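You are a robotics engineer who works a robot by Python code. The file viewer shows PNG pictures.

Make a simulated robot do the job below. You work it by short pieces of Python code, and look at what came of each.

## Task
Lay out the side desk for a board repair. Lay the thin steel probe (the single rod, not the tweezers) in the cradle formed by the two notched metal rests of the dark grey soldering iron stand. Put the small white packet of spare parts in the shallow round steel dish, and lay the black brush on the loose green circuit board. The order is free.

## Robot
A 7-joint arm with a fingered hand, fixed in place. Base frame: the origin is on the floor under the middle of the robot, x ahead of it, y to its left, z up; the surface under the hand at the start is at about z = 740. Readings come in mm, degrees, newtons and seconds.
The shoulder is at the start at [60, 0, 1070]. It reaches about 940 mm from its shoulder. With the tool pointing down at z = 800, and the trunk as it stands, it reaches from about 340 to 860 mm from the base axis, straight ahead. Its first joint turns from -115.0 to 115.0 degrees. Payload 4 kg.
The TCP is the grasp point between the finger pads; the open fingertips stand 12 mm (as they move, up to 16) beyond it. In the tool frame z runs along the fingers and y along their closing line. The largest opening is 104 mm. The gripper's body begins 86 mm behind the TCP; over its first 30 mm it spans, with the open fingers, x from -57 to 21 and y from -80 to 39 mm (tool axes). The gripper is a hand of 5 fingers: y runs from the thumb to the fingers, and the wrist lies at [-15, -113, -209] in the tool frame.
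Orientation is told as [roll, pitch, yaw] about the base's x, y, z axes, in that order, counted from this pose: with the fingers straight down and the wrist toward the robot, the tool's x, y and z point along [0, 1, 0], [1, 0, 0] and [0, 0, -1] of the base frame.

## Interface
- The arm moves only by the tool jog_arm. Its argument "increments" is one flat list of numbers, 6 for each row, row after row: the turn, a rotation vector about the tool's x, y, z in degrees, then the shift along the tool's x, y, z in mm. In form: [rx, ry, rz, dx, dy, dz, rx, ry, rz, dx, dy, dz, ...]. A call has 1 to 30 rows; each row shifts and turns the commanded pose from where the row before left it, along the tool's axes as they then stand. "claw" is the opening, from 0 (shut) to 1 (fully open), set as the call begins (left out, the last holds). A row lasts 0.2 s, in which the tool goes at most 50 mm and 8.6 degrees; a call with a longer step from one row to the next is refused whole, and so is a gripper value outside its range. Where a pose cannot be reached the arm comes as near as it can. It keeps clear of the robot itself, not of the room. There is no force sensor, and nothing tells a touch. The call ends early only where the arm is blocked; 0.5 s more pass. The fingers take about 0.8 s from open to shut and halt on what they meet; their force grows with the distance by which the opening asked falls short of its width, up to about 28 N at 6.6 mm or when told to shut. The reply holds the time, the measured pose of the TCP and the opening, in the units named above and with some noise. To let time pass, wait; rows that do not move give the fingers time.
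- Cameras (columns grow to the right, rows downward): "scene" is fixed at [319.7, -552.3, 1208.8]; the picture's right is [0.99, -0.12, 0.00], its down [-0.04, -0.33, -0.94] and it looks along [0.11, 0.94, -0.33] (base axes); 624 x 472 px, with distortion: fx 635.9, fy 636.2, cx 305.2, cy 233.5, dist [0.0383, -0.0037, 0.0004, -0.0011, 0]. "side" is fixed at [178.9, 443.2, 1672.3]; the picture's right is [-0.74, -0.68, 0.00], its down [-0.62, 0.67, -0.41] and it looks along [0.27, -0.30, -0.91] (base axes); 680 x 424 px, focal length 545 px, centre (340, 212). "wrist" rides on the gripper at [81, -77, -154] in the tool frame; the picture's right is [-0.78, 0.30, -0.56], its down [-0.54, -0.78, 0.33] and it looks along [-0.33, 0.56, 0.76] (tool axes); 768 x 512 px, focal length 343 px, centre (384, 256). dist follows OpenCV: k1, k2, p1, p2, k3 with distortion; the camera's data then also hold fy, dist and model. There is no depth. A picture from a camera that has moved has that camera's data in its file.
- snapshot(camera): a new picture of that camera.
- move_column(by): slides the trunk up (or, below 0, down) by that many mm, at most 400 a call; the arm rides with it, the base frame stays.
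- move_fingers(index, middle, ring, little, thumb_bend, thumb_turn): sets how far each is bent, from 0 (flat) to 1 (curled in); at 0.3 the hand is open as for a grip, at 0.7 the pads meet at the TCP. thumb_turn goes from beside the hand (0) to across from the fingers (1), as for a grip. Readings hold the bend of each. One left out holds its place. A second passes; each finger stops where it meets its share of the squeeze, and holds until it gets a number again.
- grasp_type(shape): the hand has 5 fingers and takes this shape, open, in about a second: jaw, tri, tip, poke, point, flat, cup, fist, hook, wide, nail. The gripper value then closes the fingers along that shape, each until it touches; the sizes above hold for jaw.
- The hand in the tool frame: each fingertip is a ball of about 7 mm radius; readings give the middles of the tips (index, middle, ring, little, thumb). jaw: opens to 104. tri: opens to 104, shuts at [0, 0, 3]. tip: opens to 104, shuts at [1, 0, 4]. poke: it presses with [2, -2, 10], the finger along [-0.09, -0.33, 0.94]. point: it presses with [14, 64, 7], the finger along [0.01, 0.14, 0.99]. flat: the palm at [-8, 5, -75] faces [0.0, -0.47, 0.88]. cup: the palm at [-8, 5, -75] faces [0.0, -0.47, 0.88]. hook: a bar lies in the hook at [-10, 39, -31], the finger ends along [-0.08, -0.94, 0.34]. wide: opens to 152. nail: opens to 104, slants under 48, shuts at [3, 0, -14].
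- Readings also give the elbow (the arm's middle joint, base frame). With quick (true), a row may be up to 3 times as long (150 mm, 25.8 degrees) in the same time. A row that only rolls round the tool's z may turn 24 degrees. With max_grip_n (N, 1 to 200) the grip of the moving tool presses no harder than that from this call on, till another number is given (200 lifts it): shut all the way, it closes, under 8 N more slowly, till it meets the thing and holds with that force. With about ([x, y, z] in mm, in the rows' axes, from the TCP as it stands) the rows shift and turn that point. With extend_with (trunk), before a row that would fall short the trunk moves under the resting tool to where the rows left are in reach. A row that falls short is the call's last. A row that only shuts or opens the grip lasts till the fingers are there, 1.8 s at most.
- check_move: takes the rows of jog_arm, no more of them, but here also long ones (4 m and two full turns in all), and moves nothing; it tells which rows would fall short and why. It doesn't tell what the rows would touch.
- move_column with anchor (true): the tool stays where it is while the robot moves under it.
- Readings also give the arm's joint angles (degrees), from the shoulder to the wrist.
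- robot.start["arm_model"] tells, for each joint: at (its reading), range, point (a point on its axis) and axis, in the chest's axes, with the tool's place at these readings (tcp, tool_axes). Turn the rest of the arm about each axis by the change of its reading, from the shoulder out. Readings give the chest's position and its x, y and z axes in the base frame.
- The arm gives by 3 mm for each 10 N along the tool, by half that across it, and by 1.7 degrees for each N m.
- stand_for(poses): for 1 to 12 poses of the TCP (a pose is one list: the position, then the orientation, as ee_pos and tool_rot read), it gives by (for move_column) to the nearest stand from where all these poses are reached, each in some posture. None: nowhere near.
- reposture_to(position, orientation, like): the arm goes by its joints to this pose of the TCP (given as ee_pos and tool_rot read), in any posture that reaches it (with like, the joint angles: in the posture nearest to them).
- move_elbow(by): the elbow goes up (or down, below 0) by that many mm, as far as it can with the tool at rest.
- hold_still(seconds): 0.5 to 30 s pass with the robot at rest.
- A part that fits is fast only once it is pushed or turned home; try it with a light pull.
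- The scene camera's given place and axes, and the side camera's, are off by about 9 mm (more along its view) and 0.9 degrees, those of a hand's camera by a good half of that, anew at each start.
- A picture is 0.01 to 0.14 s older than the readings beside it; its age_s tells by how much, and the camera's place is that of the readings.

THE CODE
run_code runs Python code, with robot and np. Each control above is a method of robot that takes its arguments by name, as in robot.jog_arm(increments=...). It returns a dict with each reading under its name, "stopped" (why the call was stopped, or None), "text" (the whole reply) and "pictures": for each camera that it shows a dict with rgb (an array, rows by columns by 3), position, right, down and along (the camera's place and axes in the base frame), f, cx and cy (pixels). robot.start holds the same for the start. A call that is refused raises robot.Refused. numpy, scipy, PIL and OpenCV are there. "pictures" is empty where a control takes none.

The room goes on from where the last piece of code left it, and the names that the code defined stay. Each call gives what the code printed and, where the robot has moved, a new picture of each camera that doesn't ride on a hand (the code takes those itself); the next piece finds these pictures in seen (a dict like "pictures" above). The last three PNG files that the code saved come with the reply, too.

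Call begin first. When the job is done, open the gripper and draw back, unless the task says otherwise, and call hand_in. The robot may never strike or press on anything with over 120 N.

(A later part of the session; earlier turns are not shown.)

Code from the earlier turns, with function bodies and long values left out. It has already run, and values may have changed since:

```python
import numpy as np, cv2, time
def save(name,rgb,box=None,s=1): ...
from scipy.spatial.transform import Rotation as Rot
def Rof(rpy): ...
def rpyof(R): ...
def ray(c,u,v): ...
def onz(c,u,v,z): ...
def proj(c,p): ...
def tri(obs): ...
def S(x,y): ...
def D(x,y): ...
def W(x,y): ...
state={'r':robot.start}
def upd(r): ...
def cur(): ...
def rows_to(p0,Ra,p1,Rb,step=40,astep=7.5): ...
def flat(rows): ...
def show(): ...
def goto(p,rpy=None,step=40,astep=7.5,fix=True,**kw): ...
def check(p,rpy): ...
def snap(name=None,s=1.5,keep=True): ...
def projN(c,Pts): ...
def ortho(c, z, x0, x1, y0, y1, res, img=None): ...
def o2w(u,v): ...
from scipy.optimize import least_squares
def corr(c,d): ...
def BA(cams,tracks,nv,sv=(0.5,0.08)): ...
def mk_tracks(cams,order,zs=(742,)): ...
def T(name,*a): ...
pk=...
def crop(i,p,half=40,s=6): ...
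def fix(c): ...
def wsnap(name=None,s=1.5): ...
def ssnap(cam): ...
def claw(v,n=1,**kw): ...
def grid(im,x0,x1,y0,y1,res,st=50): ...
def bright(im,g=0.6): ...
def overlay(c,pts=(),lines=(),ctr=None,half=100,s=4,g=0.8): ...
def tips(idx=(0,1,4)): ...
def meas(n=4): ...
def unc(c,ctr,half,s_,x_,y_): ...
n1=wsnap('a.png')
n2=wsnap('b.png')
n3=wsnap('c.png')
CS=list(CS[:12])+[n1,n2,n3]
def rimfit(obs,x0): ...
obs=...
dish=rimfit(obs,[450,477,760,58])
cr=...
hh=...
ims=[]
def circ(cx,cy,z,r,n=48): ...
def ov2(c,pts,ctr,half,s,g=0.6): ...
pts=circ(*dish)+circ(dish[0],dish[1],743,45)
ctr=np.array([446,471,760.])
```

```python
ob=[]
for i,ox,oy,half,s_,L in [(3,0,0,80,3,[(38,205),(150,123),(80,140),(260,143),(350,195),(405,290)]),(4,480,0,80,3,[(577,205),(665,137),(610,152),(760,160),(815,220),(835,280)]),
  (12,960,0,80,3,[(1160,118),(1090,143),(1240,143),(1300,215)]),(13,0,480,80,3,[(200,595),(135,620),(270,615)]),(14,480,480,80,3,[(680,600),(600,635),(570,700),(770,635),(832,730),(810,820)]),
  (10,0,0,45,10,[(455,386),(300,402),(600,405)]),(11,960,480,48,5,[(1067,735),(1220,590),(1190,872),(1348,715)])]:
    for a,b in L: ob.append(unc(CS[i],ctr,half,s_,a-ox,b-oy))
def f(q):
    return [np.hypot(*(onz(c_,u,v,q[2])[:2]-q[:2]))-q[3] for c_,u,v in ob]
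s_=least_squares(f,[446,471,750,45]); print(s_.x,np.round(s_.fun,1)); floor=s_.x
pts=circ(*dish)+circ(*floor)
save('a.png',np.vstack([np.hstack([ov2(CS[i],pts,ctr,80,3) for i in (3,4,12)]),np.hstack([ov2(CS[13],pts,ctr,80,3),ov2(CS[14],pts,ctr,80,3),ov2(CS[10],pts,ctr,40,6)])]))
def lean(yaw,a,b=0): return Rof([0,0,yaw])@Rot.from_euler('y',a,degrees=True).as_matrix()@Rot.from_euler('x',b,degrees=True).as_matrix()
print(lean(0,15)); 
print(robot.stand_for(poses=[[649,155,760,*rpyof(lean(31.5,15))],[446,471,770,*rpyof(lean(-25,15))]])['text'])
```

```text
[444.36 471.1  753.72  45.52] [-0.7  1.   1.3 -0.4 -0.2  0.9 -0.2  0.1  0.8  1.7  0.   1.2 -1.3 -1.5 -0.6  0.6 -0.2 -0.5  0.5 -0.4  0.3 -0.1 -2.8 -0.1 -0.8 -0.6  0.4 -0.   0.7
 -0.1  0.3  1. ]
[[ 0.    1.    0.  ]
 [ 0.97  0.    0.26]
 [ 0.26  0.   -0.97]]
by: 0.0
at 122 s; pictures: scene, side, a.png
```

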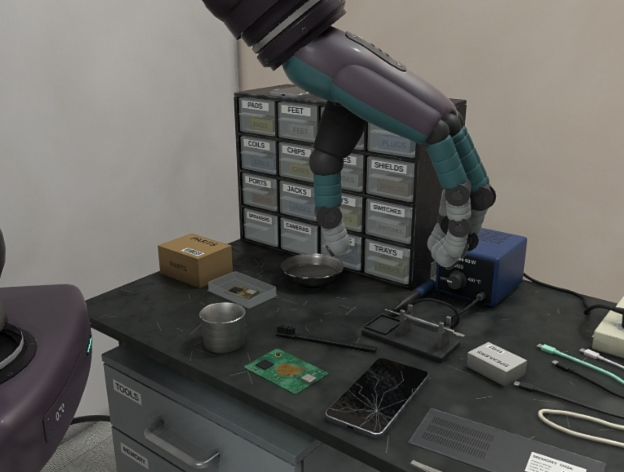

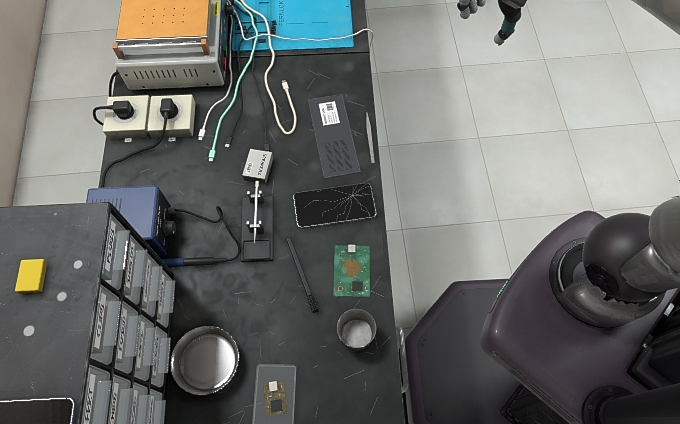

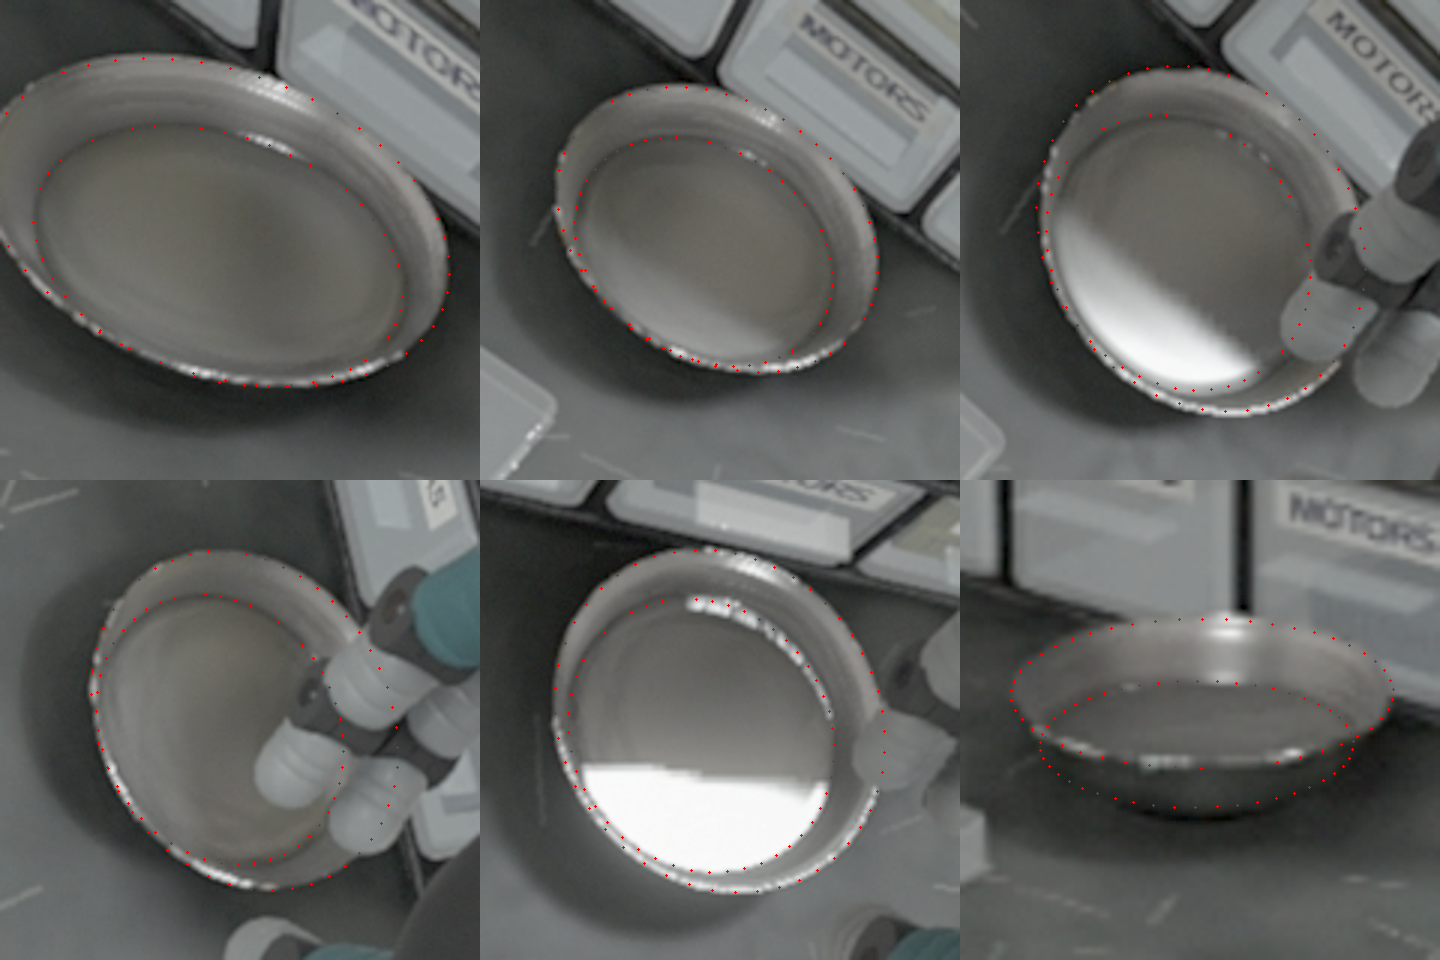

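```python
upd(robot.grasp_type(shape='tri')); claw(0.62)
pc=np.mean(pk,0); print(pc)
Rp=lean(31.5,15); rp=rpyof(Rp); print(rp)
tp_=np.array([pc[0],pc[1],755.0])-Rp@[0,0,3.3]
goto([560,60,930],[0,0,10])
goto(tp_+[0,0,110],rp); goto(tp_+[0,0,40],rp,step=20); upd(robot.hold_still(seconds=0.5))
c=wsnap(); s=ssnap('scene'); p,R=cur()
save('a.png',overlay(c,tips()+pk,[],pc,140,3)); save('b.png',overlay(s,tips()+pk,[],pc+[0,0,20],70,6))
```

```text
claw 0.62 open 63.7 tips [[8.6, 38.6, 5.1], [-9.0, 39.8, 4.5], [-24.7, -6.8, -54.6], [-36.9, -8.1, -62.1], [-0.4, -40.1, 3.5]] bend [0.46, 0.46, 0.95, 0.96, 0.45, 0.99]
[649.48 155.38 763.33]
[15.   0.  31.5]
pos [558.1, 60.1, 929.6] rot [-0.3, 0.1, 10.0] open 64.2 q [-3.8, 16.3, 0.0, 107.7, 10.6, 19.5, -15.1] elbow [157.1, 6.0, 1338.1] chest 1000.6
pos [650.7, 152.9, 869.1] rot [15.2, -0.1, 31.3] open 64.2 q [12.6, 44.9, 25.5, 80.6, 21.8, 31.4, -40.9] elbow [303.5, -54.3, 1246.3] chest 998.1
pos [650.6, 156.3, 798.9] rot [15.1, -0.1, 31.5] open 64.2 q [13.6, 52.6, 27.5, 82.0, 21.8, 24.0, -45.6] elbow [329.0, -62.2, 1212.2] chest 998.1
at 130 s; pictures: scene, side, a.png, b.png
```

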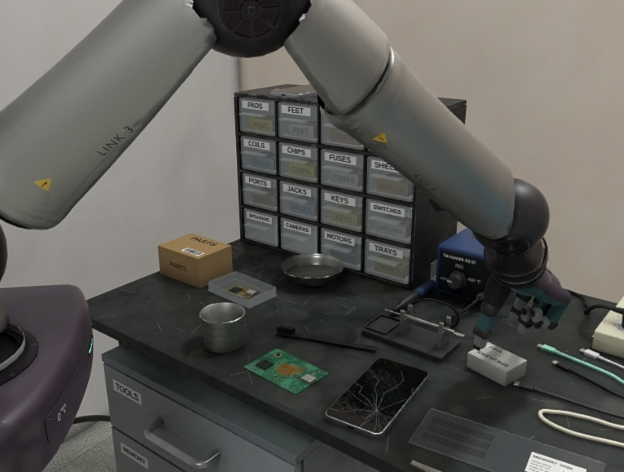

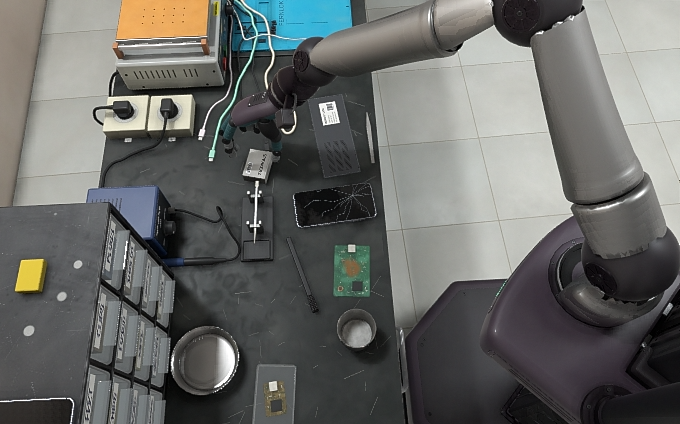

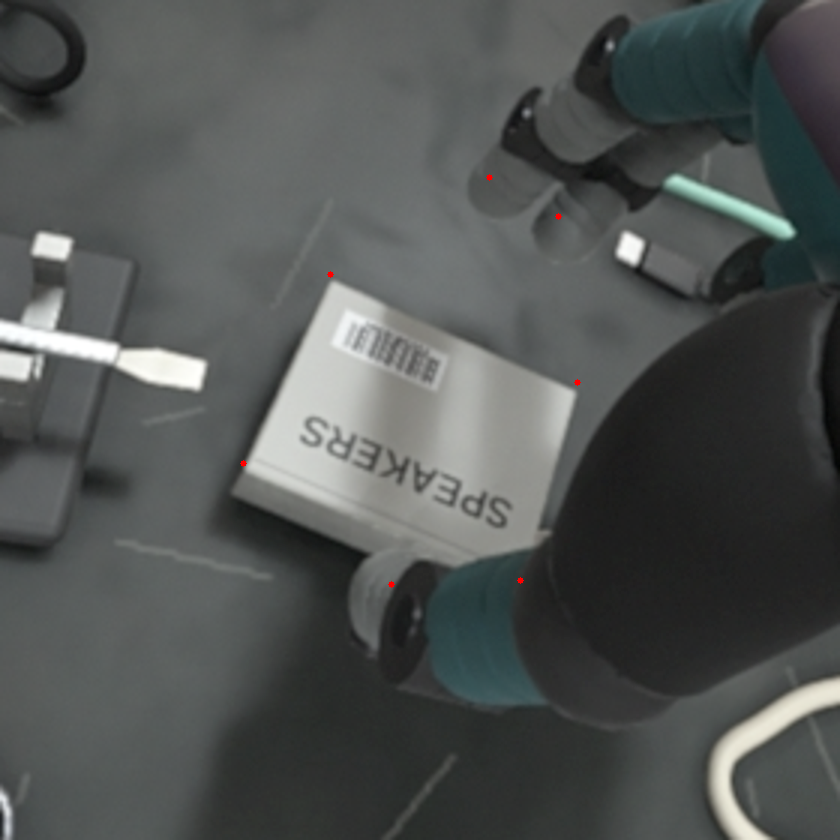

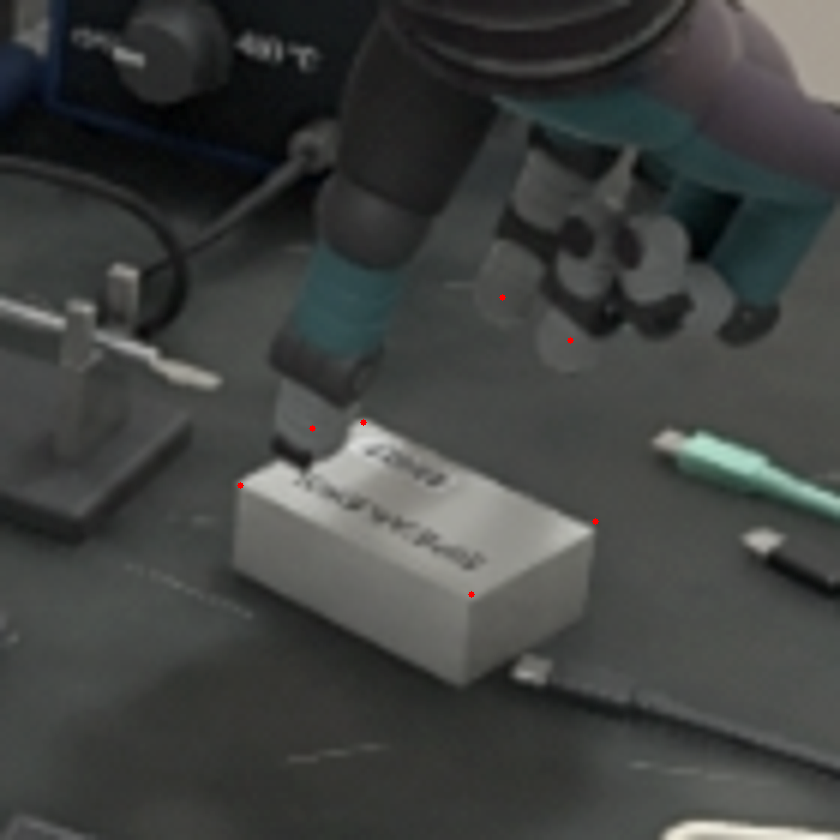

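```python
goto(tp_+[-0.5,-0.3,0],rp,step=8); upd(robot.hold_still(seconds=0.5))
s=ssnap('scene'); j1=overlay(s,tips(),[],pc+[0,0,10],60,6)
claw(0.0,n=4,max_grip_n=8); show()
c=wsnap(); s=ssnap('scene'); p,R=cur()
save('a.png',overlay(c,tips()+pk,[],pc,140,3)); save('b.png',np.hstack([j1,overlay(s,tips()+pk,[],pc+[0,0,10],60,6)]))
```

```text
pos [648.2, 153.5, 757.8] rot [14.9, 0.3, 31.9] open 64.2 q [14.2, 57.4, 28.3, 81.5, 21.0, 20.9, -48.3] elbow [345.4, -71.4, 1186.6] chest 998.1
claw 0.0 open 39.3 tips [[9.0, 25.0, 4.5], [-9.0, 25.0, 2.6], [-24.4, -5.7, -63.9], [-36.2, -7.2, -69.4], [0.2, -29.7, 3.5]] bend [0.56, 0.56, 1.0, 1.0, 0.55, 1.0]
pos [648.2, 153.3, 757.6] rot [14.8, 0.4, 31.9] open 39.3 q [14.1, 57.4, 28.2, 81.5, 21.0, 20.9, -48.3] elbow [345.4, -71.4, 1186.6] chest 998.1
at 135 s; pictures: scene, side, a.png, b.png
```

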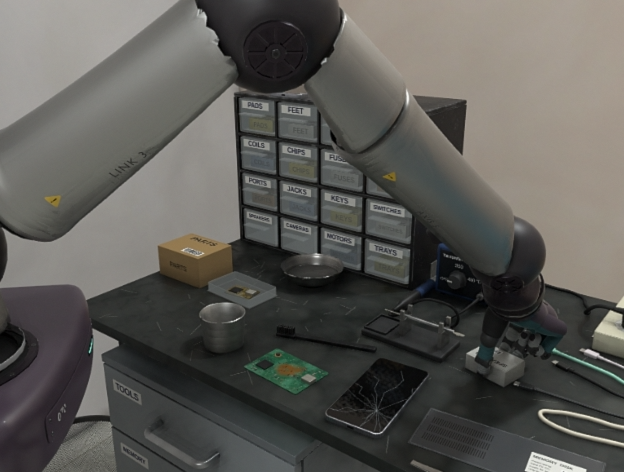

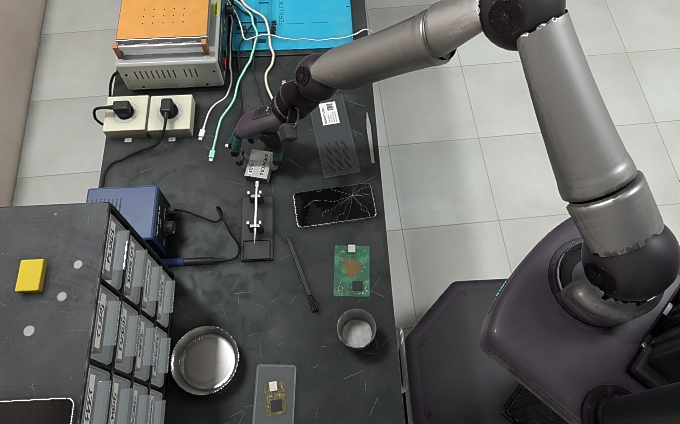

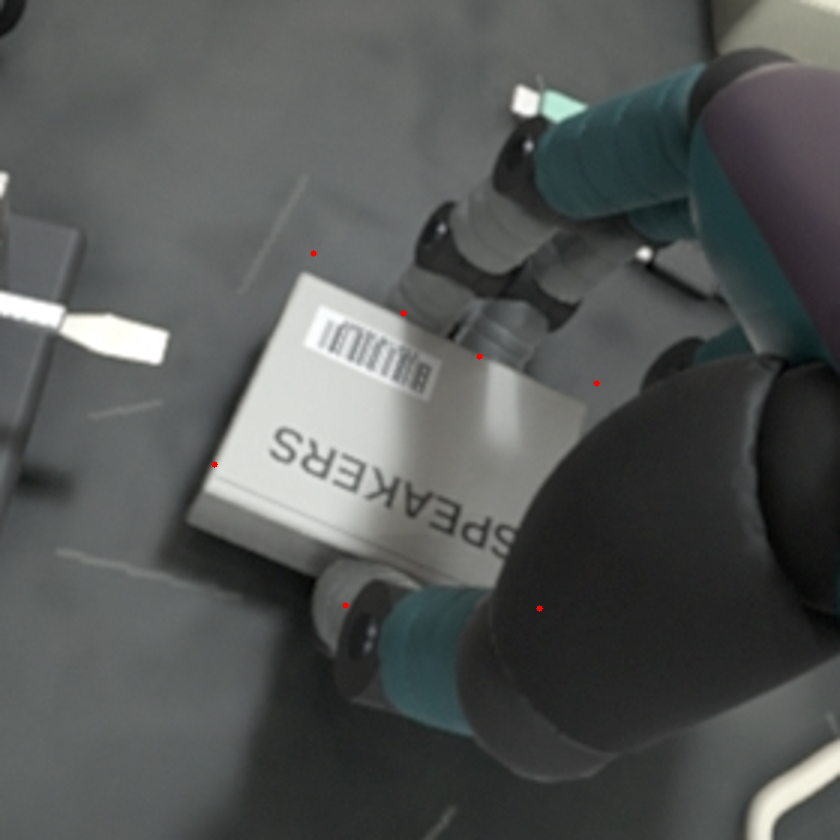

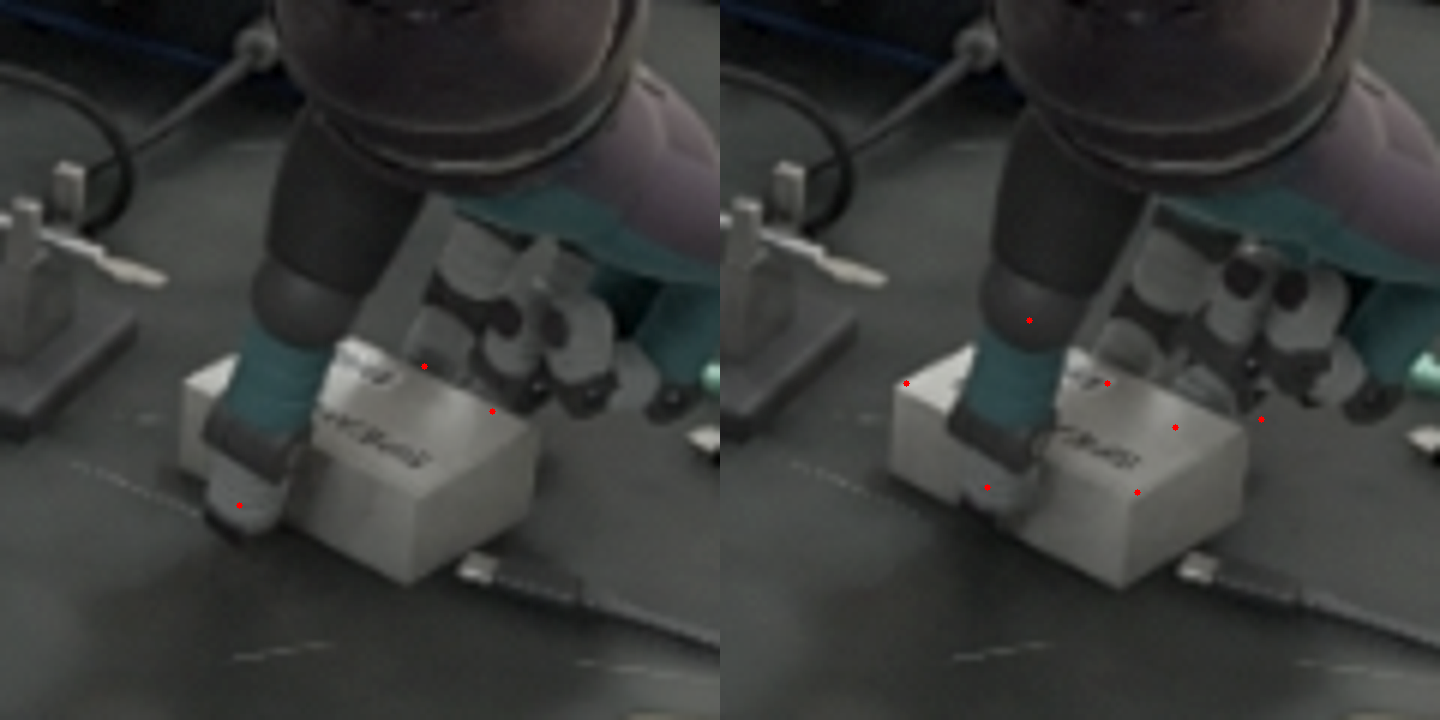

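```python
p,R=cur(); pgrip=(p.copy(),R.copy()); 
pk_t=[R.T@(q+R@[0,-3.3,0]-p) for q in pk]; pkb_t=[R.T@(np.array([q[0],q[1],740.7])+R@[0,-3.3,0]-p) for q in pk]
goto(p+[0,0,10],None,step=4); goto(p+[6,-10,45],None,step=8); goto(p+[0,-10,110],None,step=15)
c=wsnap(); s=ssnap('scene'); p,R=cur(); print(state['r']['fingertips'])
PK=lambda: [cur()[0]+cur()[1]@q for q in pk_t+pkb_t]
save('a.png',overlay(c,PK(),[],p,140,3)); save('b.png',overlay(s,PK(),[],p,60,6))
```

```text
pos [648.7, 155.2, 768.1] rot [14.8, 0.4, 31.9] open 39.6 q [14.0, 56.1, 28.0, 81.7, 21.0, 21.7, -47.6] elbow [342.5, -68.8, 1195.7] chest 998.1
pos [654.1, 142.1, 802.3] rot [14.8, 0.4, 31.9] open 39.6 q [14.7, 52.5, 27.2, 80.8, 20.7, 26.1, -45.8] elbow [328.4, -66.7, 1215.3] chest 998.1
pos [648.1, 143.3, 868.8] rot [14.8, 0.4, 31.9] open 39.6 q [14.1, 44.7, 26.3, 81.0, 20.5, 32.2, -41.0] elbow [299.5, -60.9, 1245.6] chest 998.1
[[9.0, 25.0, 4.5], [-9.3, 24.6, 4.1], [-24.9, -3.4, -66.6], [-37.2, -4.5, -71.0], [0.9, -29.0, 2.9]]
at 139 s; pictures: scene, side, a.png, b.png
```

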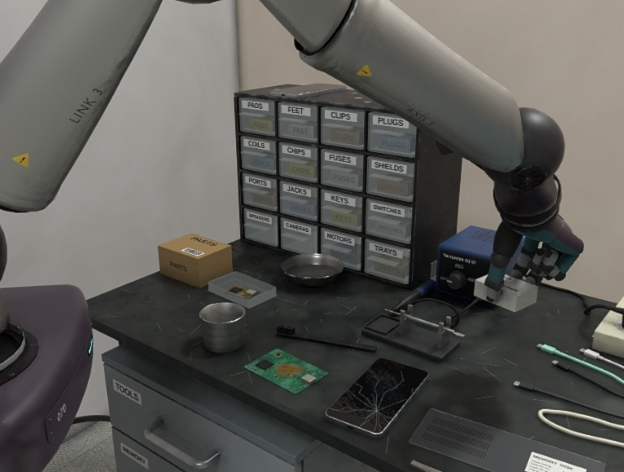

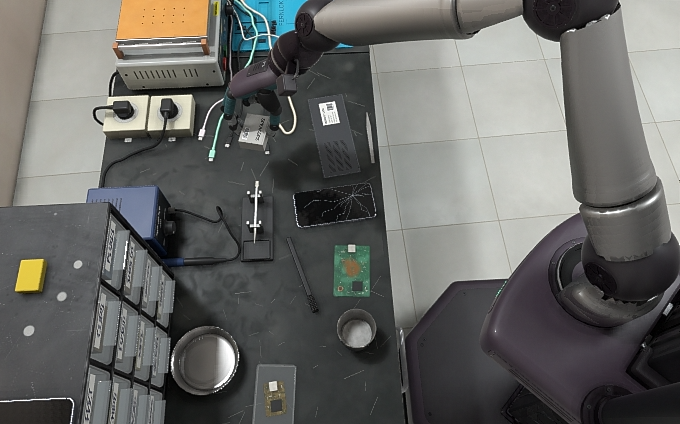

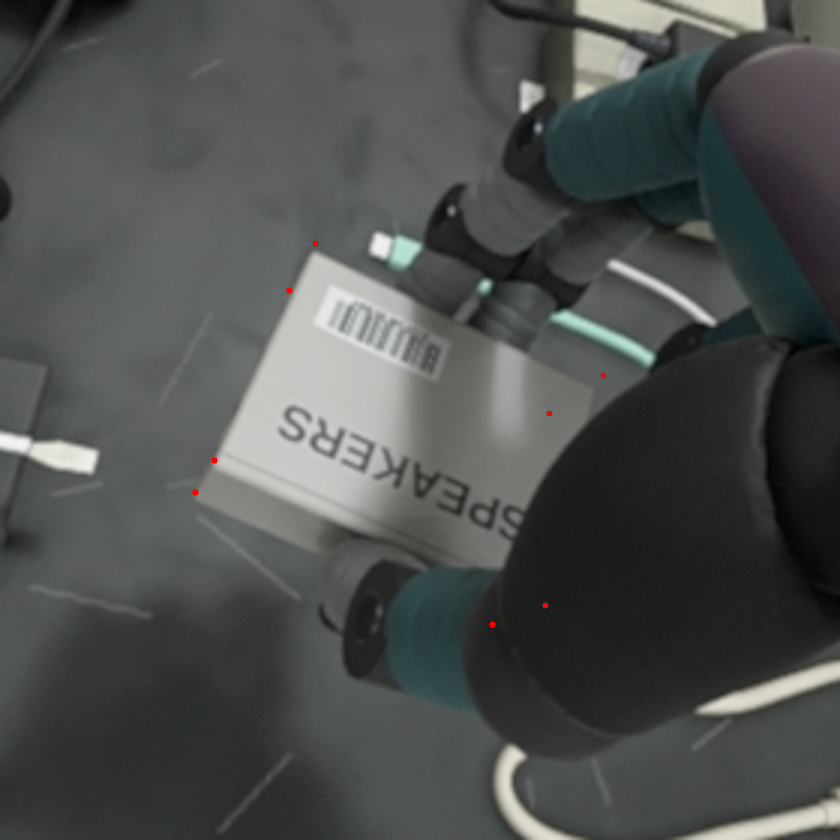

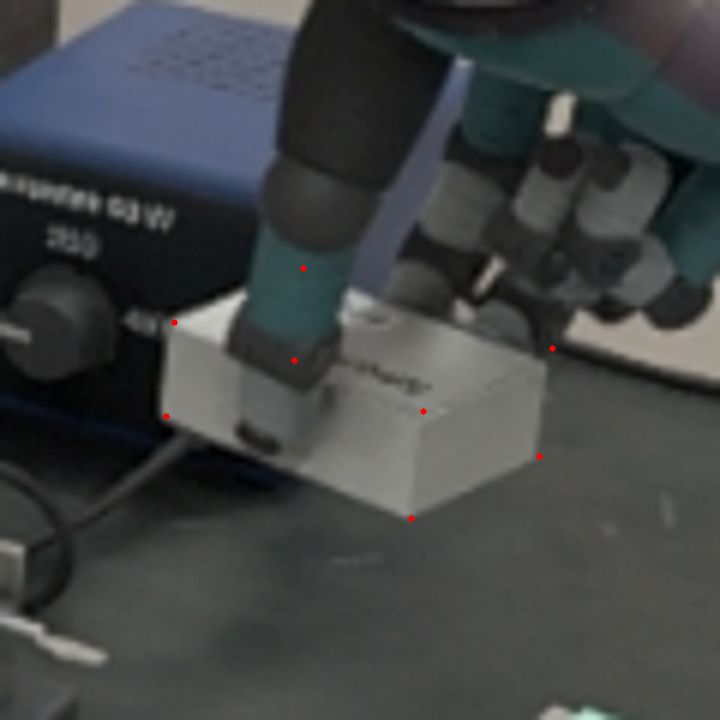

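```python
Rd=lean(-25,15); rd=rpyof(Rd)
pcen_t=np.mean(pkb_t,0); print(pcen_t)
yh=Rd[:,1]; dc=np.array([445.0,471.0,753.0])
td=dc-3*yh+np.array([-1,-1,0])-Rd@pcen_t; print(td)
goto([500,250,875],[15,0,5],step=20,astep=4)
check(td,rd)
goto(td+[-40,-40,70],rd,step=20,astep=4)
goto(td+[-12,-12,45],rd,step=10); upd(robot.hold_still(seconds=0.5))
c=wsnap('a.png'); s=ssnap('scene'); d=ssnap('side'); p,R=cur()
save('b.png',np.hstack([overlay(s,PK(),[],p+[0,0,40],100,3),overlay(d,PK(),[],p+[0,0,40],100,3)]))
print('cam',c['position'],(c['position'][0]+c['position'][1])/2**.5)
```

```text
[-3.26 -1.   16.6 ]
[441.71 469.8  769.88]
pos [501.3, 249.5, 874.3] rot [15.0, 0.1, 5.0] open 39.6 q [-37.2, 22.2, -12.0, 114.1, 24.8, 5.1, 3.8] elbow [164.7, 80.7, 1320.5] chest 999.0
[441.71 469.8  769.88] [ 15.   0. -25.] every row is in reach
fingertips at the last pose, as now bent (base frame): [[468.0, 468.0, 769.0], [461.0, 453.0, 765.0], [420.0, 434.0, 828.0], [413.0, 423.0, 829.0], [416.0, 484.0, 768.0]]
pos [400.9, 429.8, 840.8] rot [15.2, -0.3, -25.0] open 38.7 q [-88.6, 41.9, -34.7, 97.0, -26.6, 34.6, 114.8] elbow [67.8, 231.6, 1261.3] chest 999.9
pos [429.9, 458.5, 815.1] rot [14.8, 0.2, -24.9] open 38.7 q [-83.0, 48.5, -31.4, 88.4, -24.0, 35.2, 112.2] elbow [88.4, 260.7, 1231.4] chest 999.9
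cam [378.41 523.   985.38] 637.3939035253351
at 148 s; pictures: scene, side, a.png, b.png
```

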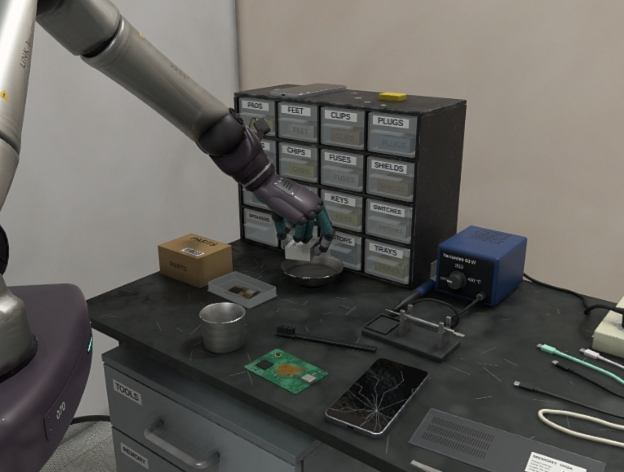

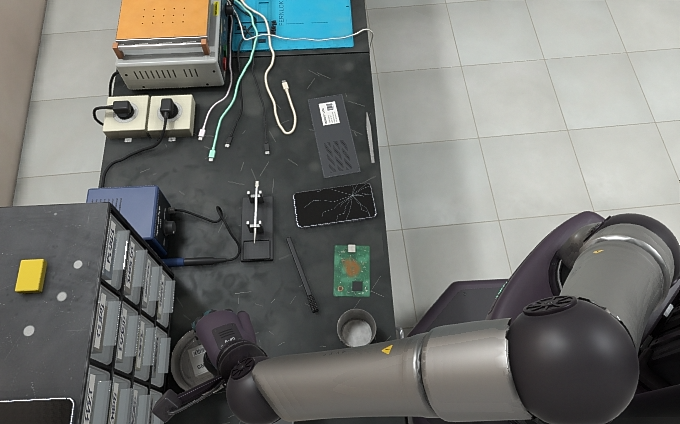

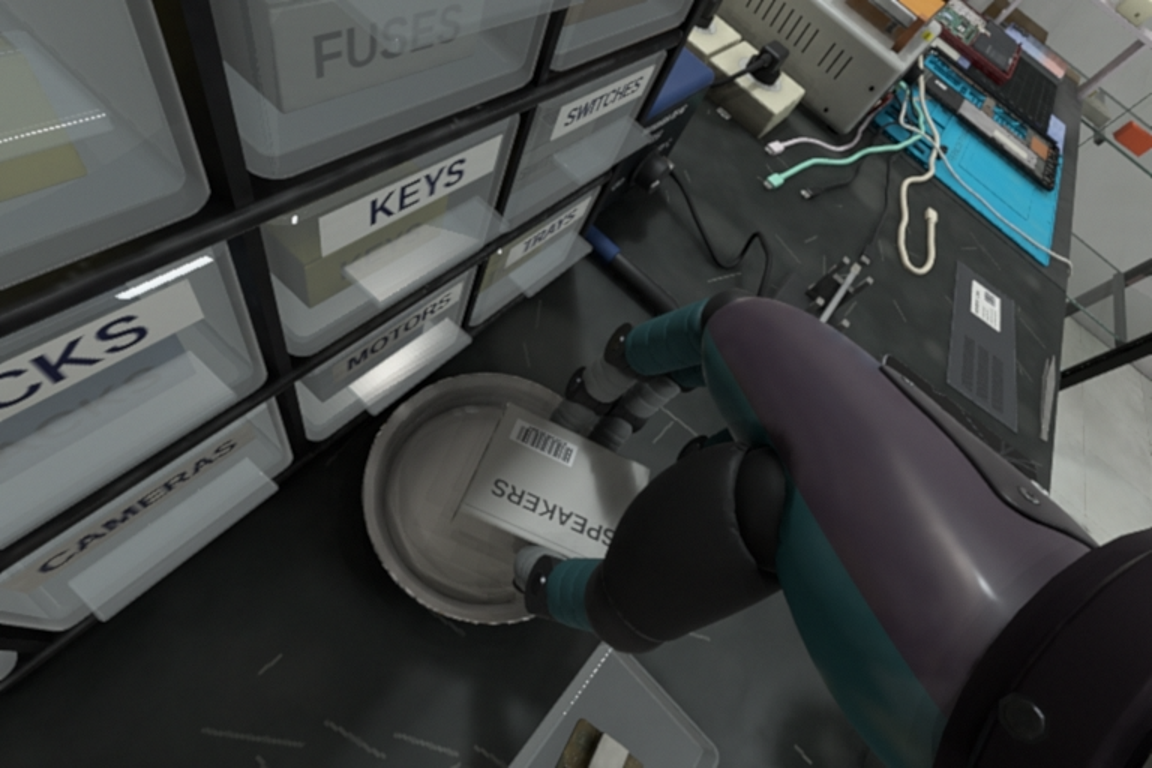

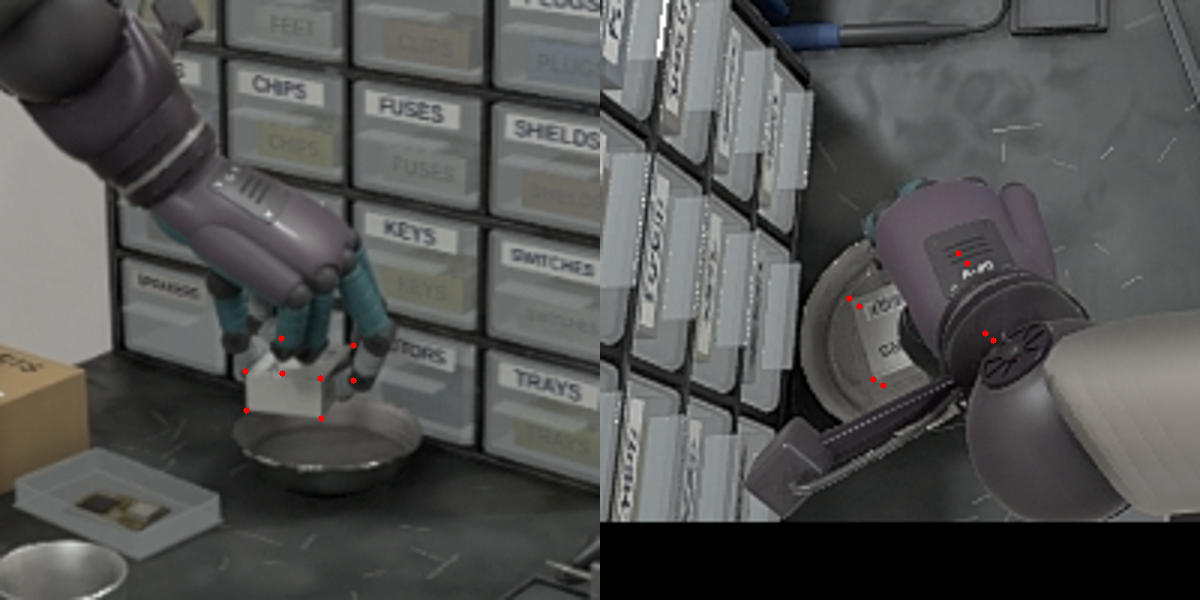

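```python
goto(td+[0,0,28],rd,step=8); goto(td+[0,0,8],rd,step=5); upd(robot.hold_still(seconds=0.5))
c=wsnap(); s=ssnap('scene'); d=ssnap('side'); p,R=cur()
save('a.png',ov2(c,circ(*dish)+circ(*floor)+PK(),p,150,3))
save('b.png',np.hstack([ov2(s,PK(),p,50,7),ov2(d,PK()+circ(*floor),p,50,7)]))
```

```text
pos [440.5, 468.6, 797.2] rot [15.2, -0.1, -25.3] open 38.7 q [-81.5, 52.3, -31.0, 85.0, -23.2, 34.6, 112.8] elbow [99.4, 274.3, 1213.2] chest 999.9
pos [443.4, 469.5, 777.3] rot [14.9, 0.0, -24.8] open 38.7 q [-81.1, 54.8, -30.7, 84.4, -23.0, 32.9, 113.3] elbow [101.8, 282.8, 1202.7] chest 999.9
at 151 s; pictures: scene, side, a.png, b.png
```

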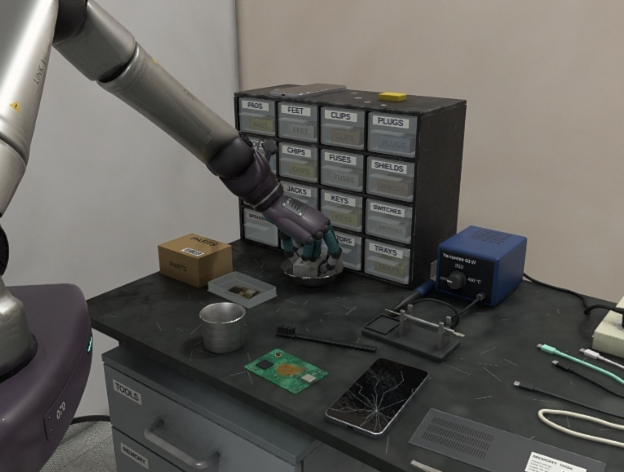

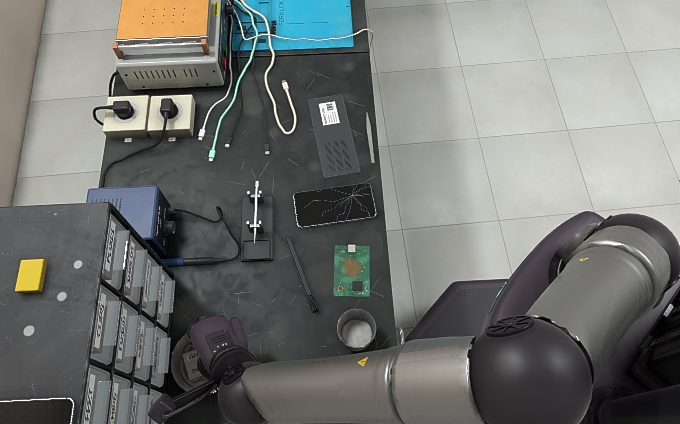

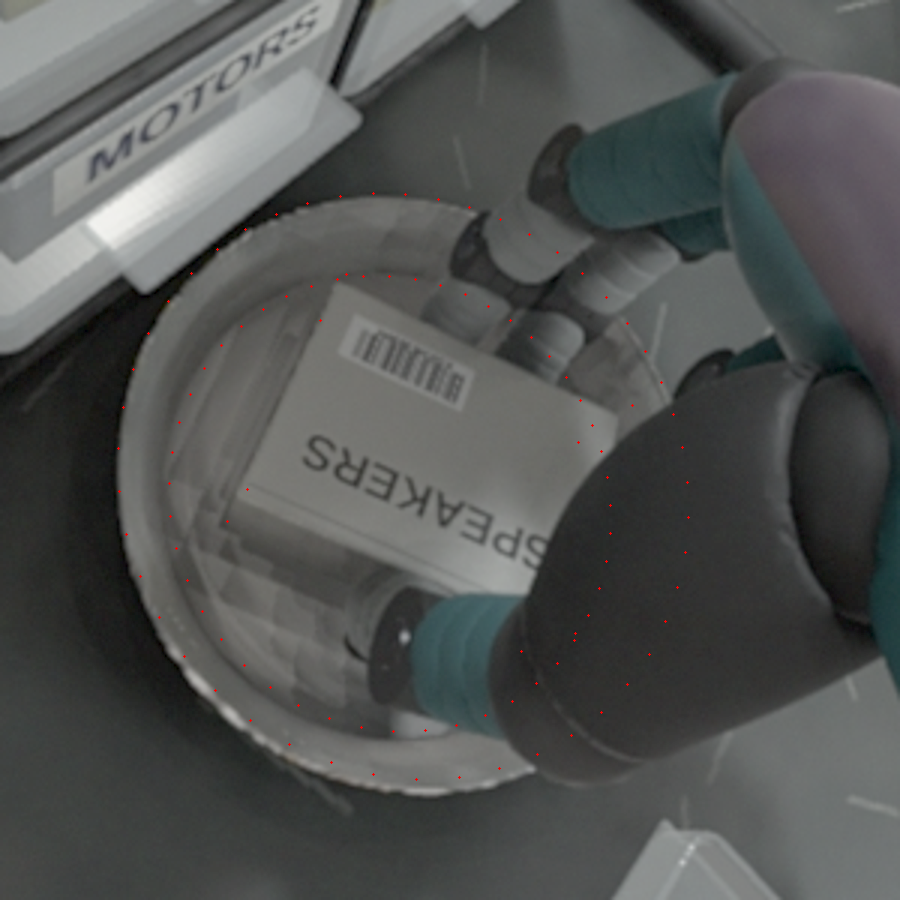

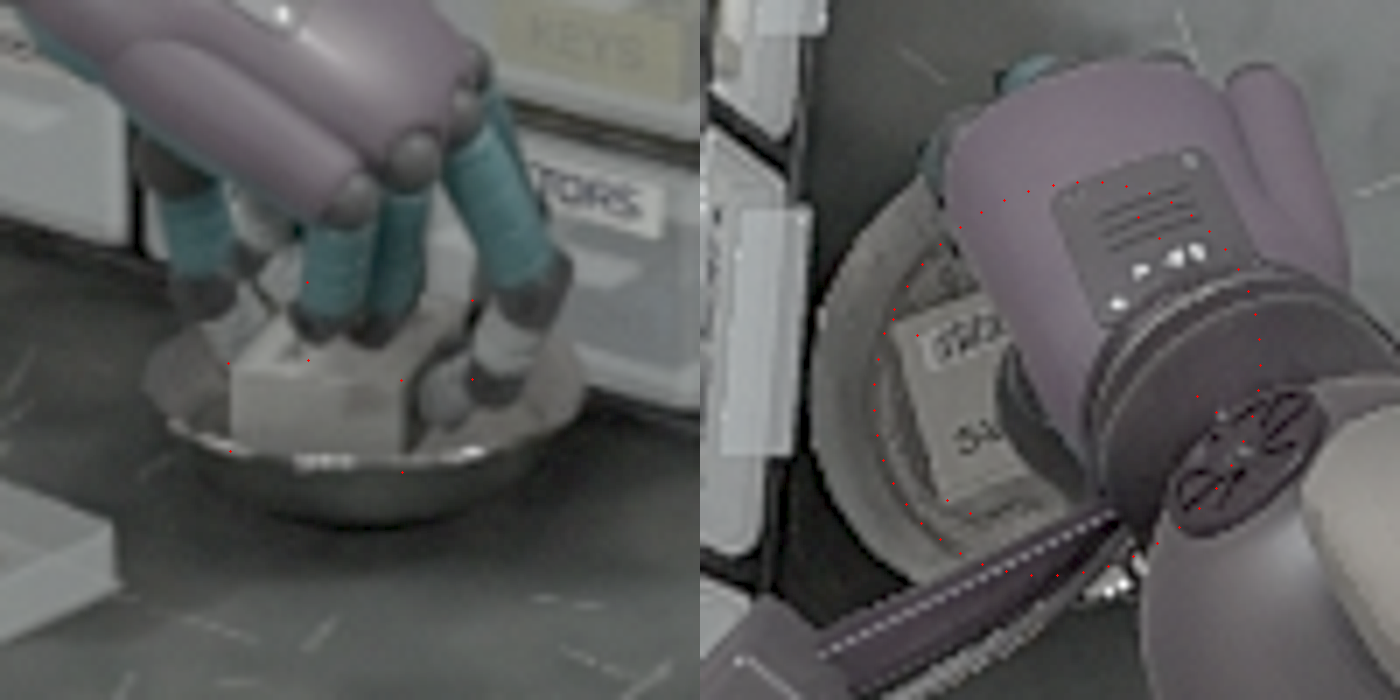

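```python
def gray(c): return cv2.cvtColor(np.asarray(c['rgb']),cv2.COLOR_RGB2GRAY).astype(np.float32)
def shift(c0,c1,u,v,h=14,sr=12):
    a=gray(c0);b=gray(c1);u=int(u);v=int(v)
    Rm=cv2.matchTemplate(b[v-h-sr:v+h+sr+1,u-h-sr:u+h+sr+1],a[v-h:v+h+1,u-h:u+h+1],cv2.TM_CCOEFF_NORMED)
    _,mx,_,(i,j)=cv2.minMaxLoc(Rm)
    if i in(0,2*sr) or j in (0,2*sr): return np.array([np.nan,np.nan,mx])
    di=0.5*(Rm[j,i-1]-Rm[j,i+1])/(Rm[j,i-1]-2*mx+Rm[j,i+1]); dj=0.5*(Rm[j-1,i]-Rm[j+1,i])/(Rm[j-1,i]-2*mx+Rm[j+1,i])
    return np.array([i-sr+di,j-sr+dj,mx])
u0,v0=np.round(proj(c,p)); f2=lambda x_,y_:(u0+x_/3-150,v0+y_/3-150)
feat={'bar':f2(400,360),'S':f2(340,460),'KE':f2(470,520),'handle':f2(120,260)}
def dz(d,n=1,side=(0,0,0)):
    p,R=cur(); v=R.T@(np.array([0,0,d])+side)/n
    return upd(robot.jog_arm(increments=flat([[0,0,0,*v]]*n)))
dz(0,1,-3.5*yh); upd(robot.hold_still(seconds=0.5)); c0=wsnap(); show()
for k in range(4):
    dz(-2); c1=wsnap(); print(state['r']['ee_pos'],{n:shift(c0,c1,*f).round(2).tolist() for n,f in feat.items()})
p,R=cur(); s=ssnap('scene')
save('a.png',ov2(c1,circ(*dish)+PK(),p,150,3)); save('b.png',ov2(s,PK(),p,50,8))
```

```text
pos [439.8, 471.3, 777.5] rot [14.9, 0.1, -24.7] open 38.7 q [-81.6, 54.8, -30.8, 84.5, -23.0, 33.1, 113.6] elbow [100.7, 281.6, 1201.3] chest 999.9
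[440.0, 471.9, 775.4] {'bar': [-0.01, -0.03, 1.0], 'S': [-0.0, 0.0, 1.0], 'KE': [-0.0, 0.02, 1.0], 'handle': [1.82, -1.77, 1.0]}
[438.7, 472.2, 772.1] {'bar': [-0.02, -0.03, 1.0], 'S': [0.0, 0.01, 1.0], 'KE': [-0.0, 0.02, 0.99], 'handle': [2.48, -3.2, 0.99]}
[440.7, 472.0, 772.9] {'bar': [-0.01, -0.03, 1.0], 'S': [-0.0, 0.01, 1.0], 'KE': [0.0, 0.02, 0.99], 'handle': [2.85, -3.52, 0.99]}
[440.4, 471.6, 772.6] {'bar': [0.08, -0.24, 0.98], 'S': [0.26, -0.31, 0.95], 'KE': [0.25, -0.23, 0.97], 'handle': [2.67, -3.86, 0.99]}
at 154 s; pictures: scene, side, a.png, b.png
```

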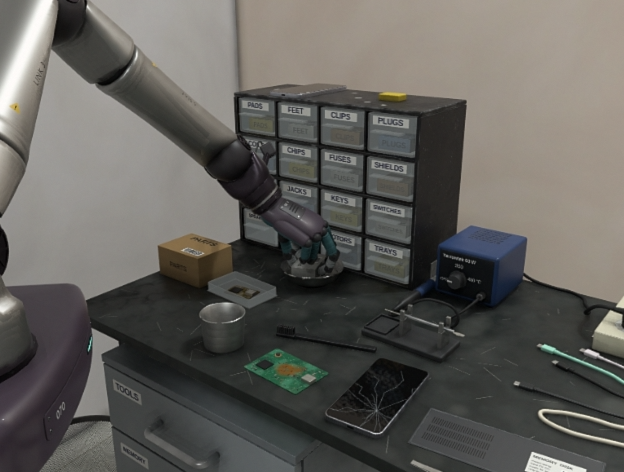

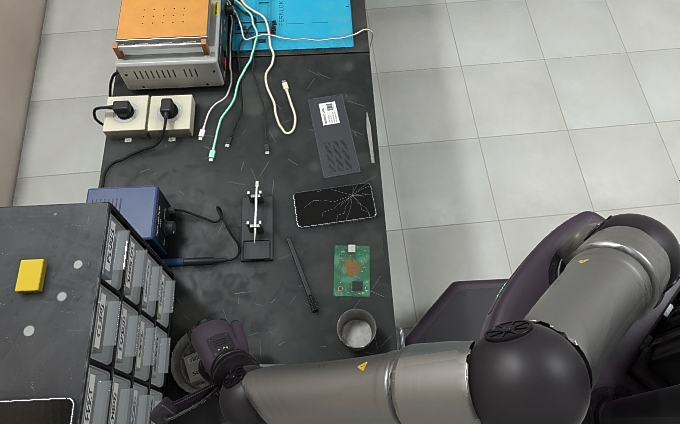

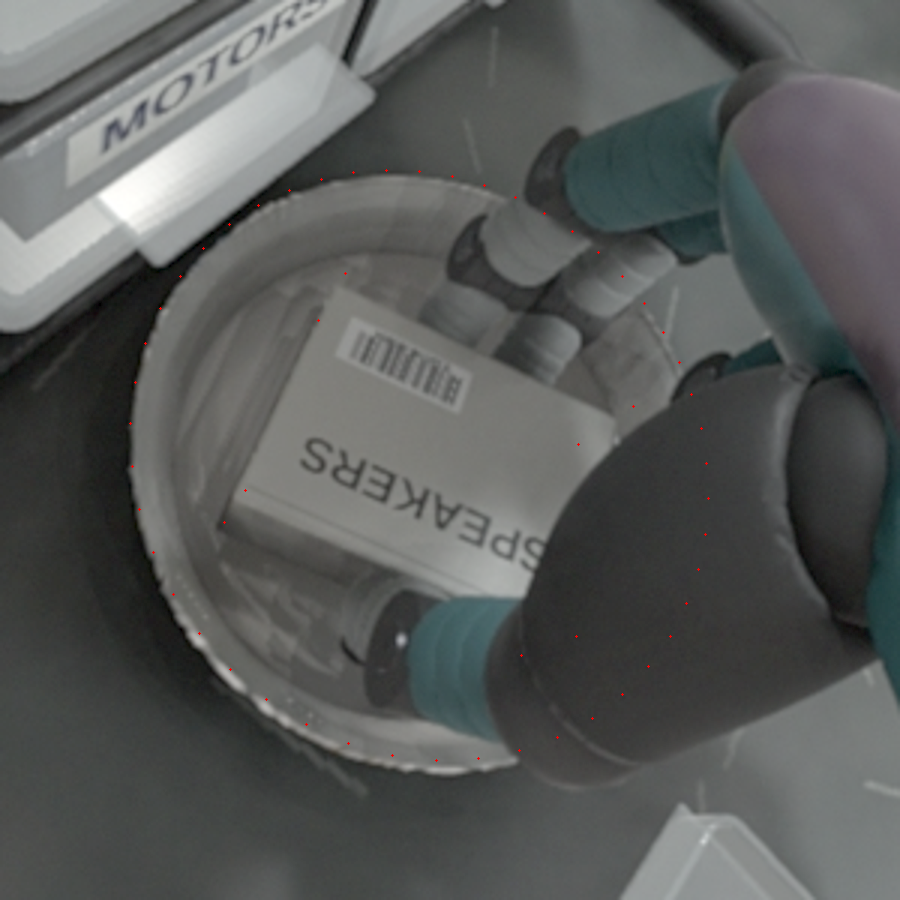

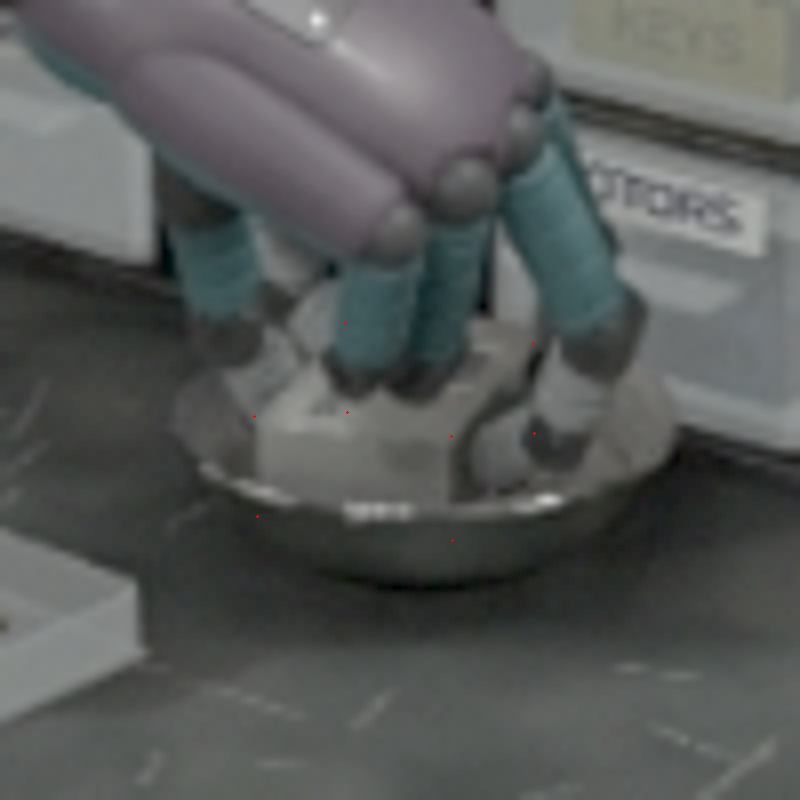

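```python
for v in (0.43,0.50):
    claw(v,n=2); c2=wsnap(); print(state['r']['ee_pos'],{n:shift(c1,c2,*f).round(2).tolist() for n,f in feat.items()})
p,R=cur(); s=ssnap('scene')
save('a.png',ov2(c2,circ(*dish),p,150,3)); save('b.png',ov2(s,[],p,50,8))
```

```text
claw 0.43 open 44.3 tips [[9.5, 28.2, 4.2], [-9.1, 27.8, 3.3], [-24.9, -3.4, -66.6], [-37.2, -4.5, -71.0], [0.6, -31.7, 3.2]] bend [0.54, 0.54, 1.0, 1.0, 0.53, 1.0]
[440.3, 471.8, 769.3] {'bar': [0.27, -3.04, 0.94], 'S': [0.06, -2.73, 0.96], 'KE': [0.66, -2.5, 0.94], 'handle': [-0.27, -2.86, 0.99]}
claw 0.5 open 51.5 tips [[9.0, 32.1, 4.0], [-8.8, 32.7, 4.1], [-25.1, -7.4, -56.1], [-36.1, -8.2, -62.2], [0.6, -33.7, 2.9]] bend [0.51, 0.5, 0.95, 0.96, 0.5, 1.0]
[440.4, 471.7, 769.3] {'bar': [0.23, -3.41, 0.9], 'S': [0.25, -3.1, 0.97], 'KE': [0.76, -2.97, 0.98], 'handle': [-0.85, -2.35, 0.99]}
at 157 s; pictures: scene, side, a.png, b.png
```

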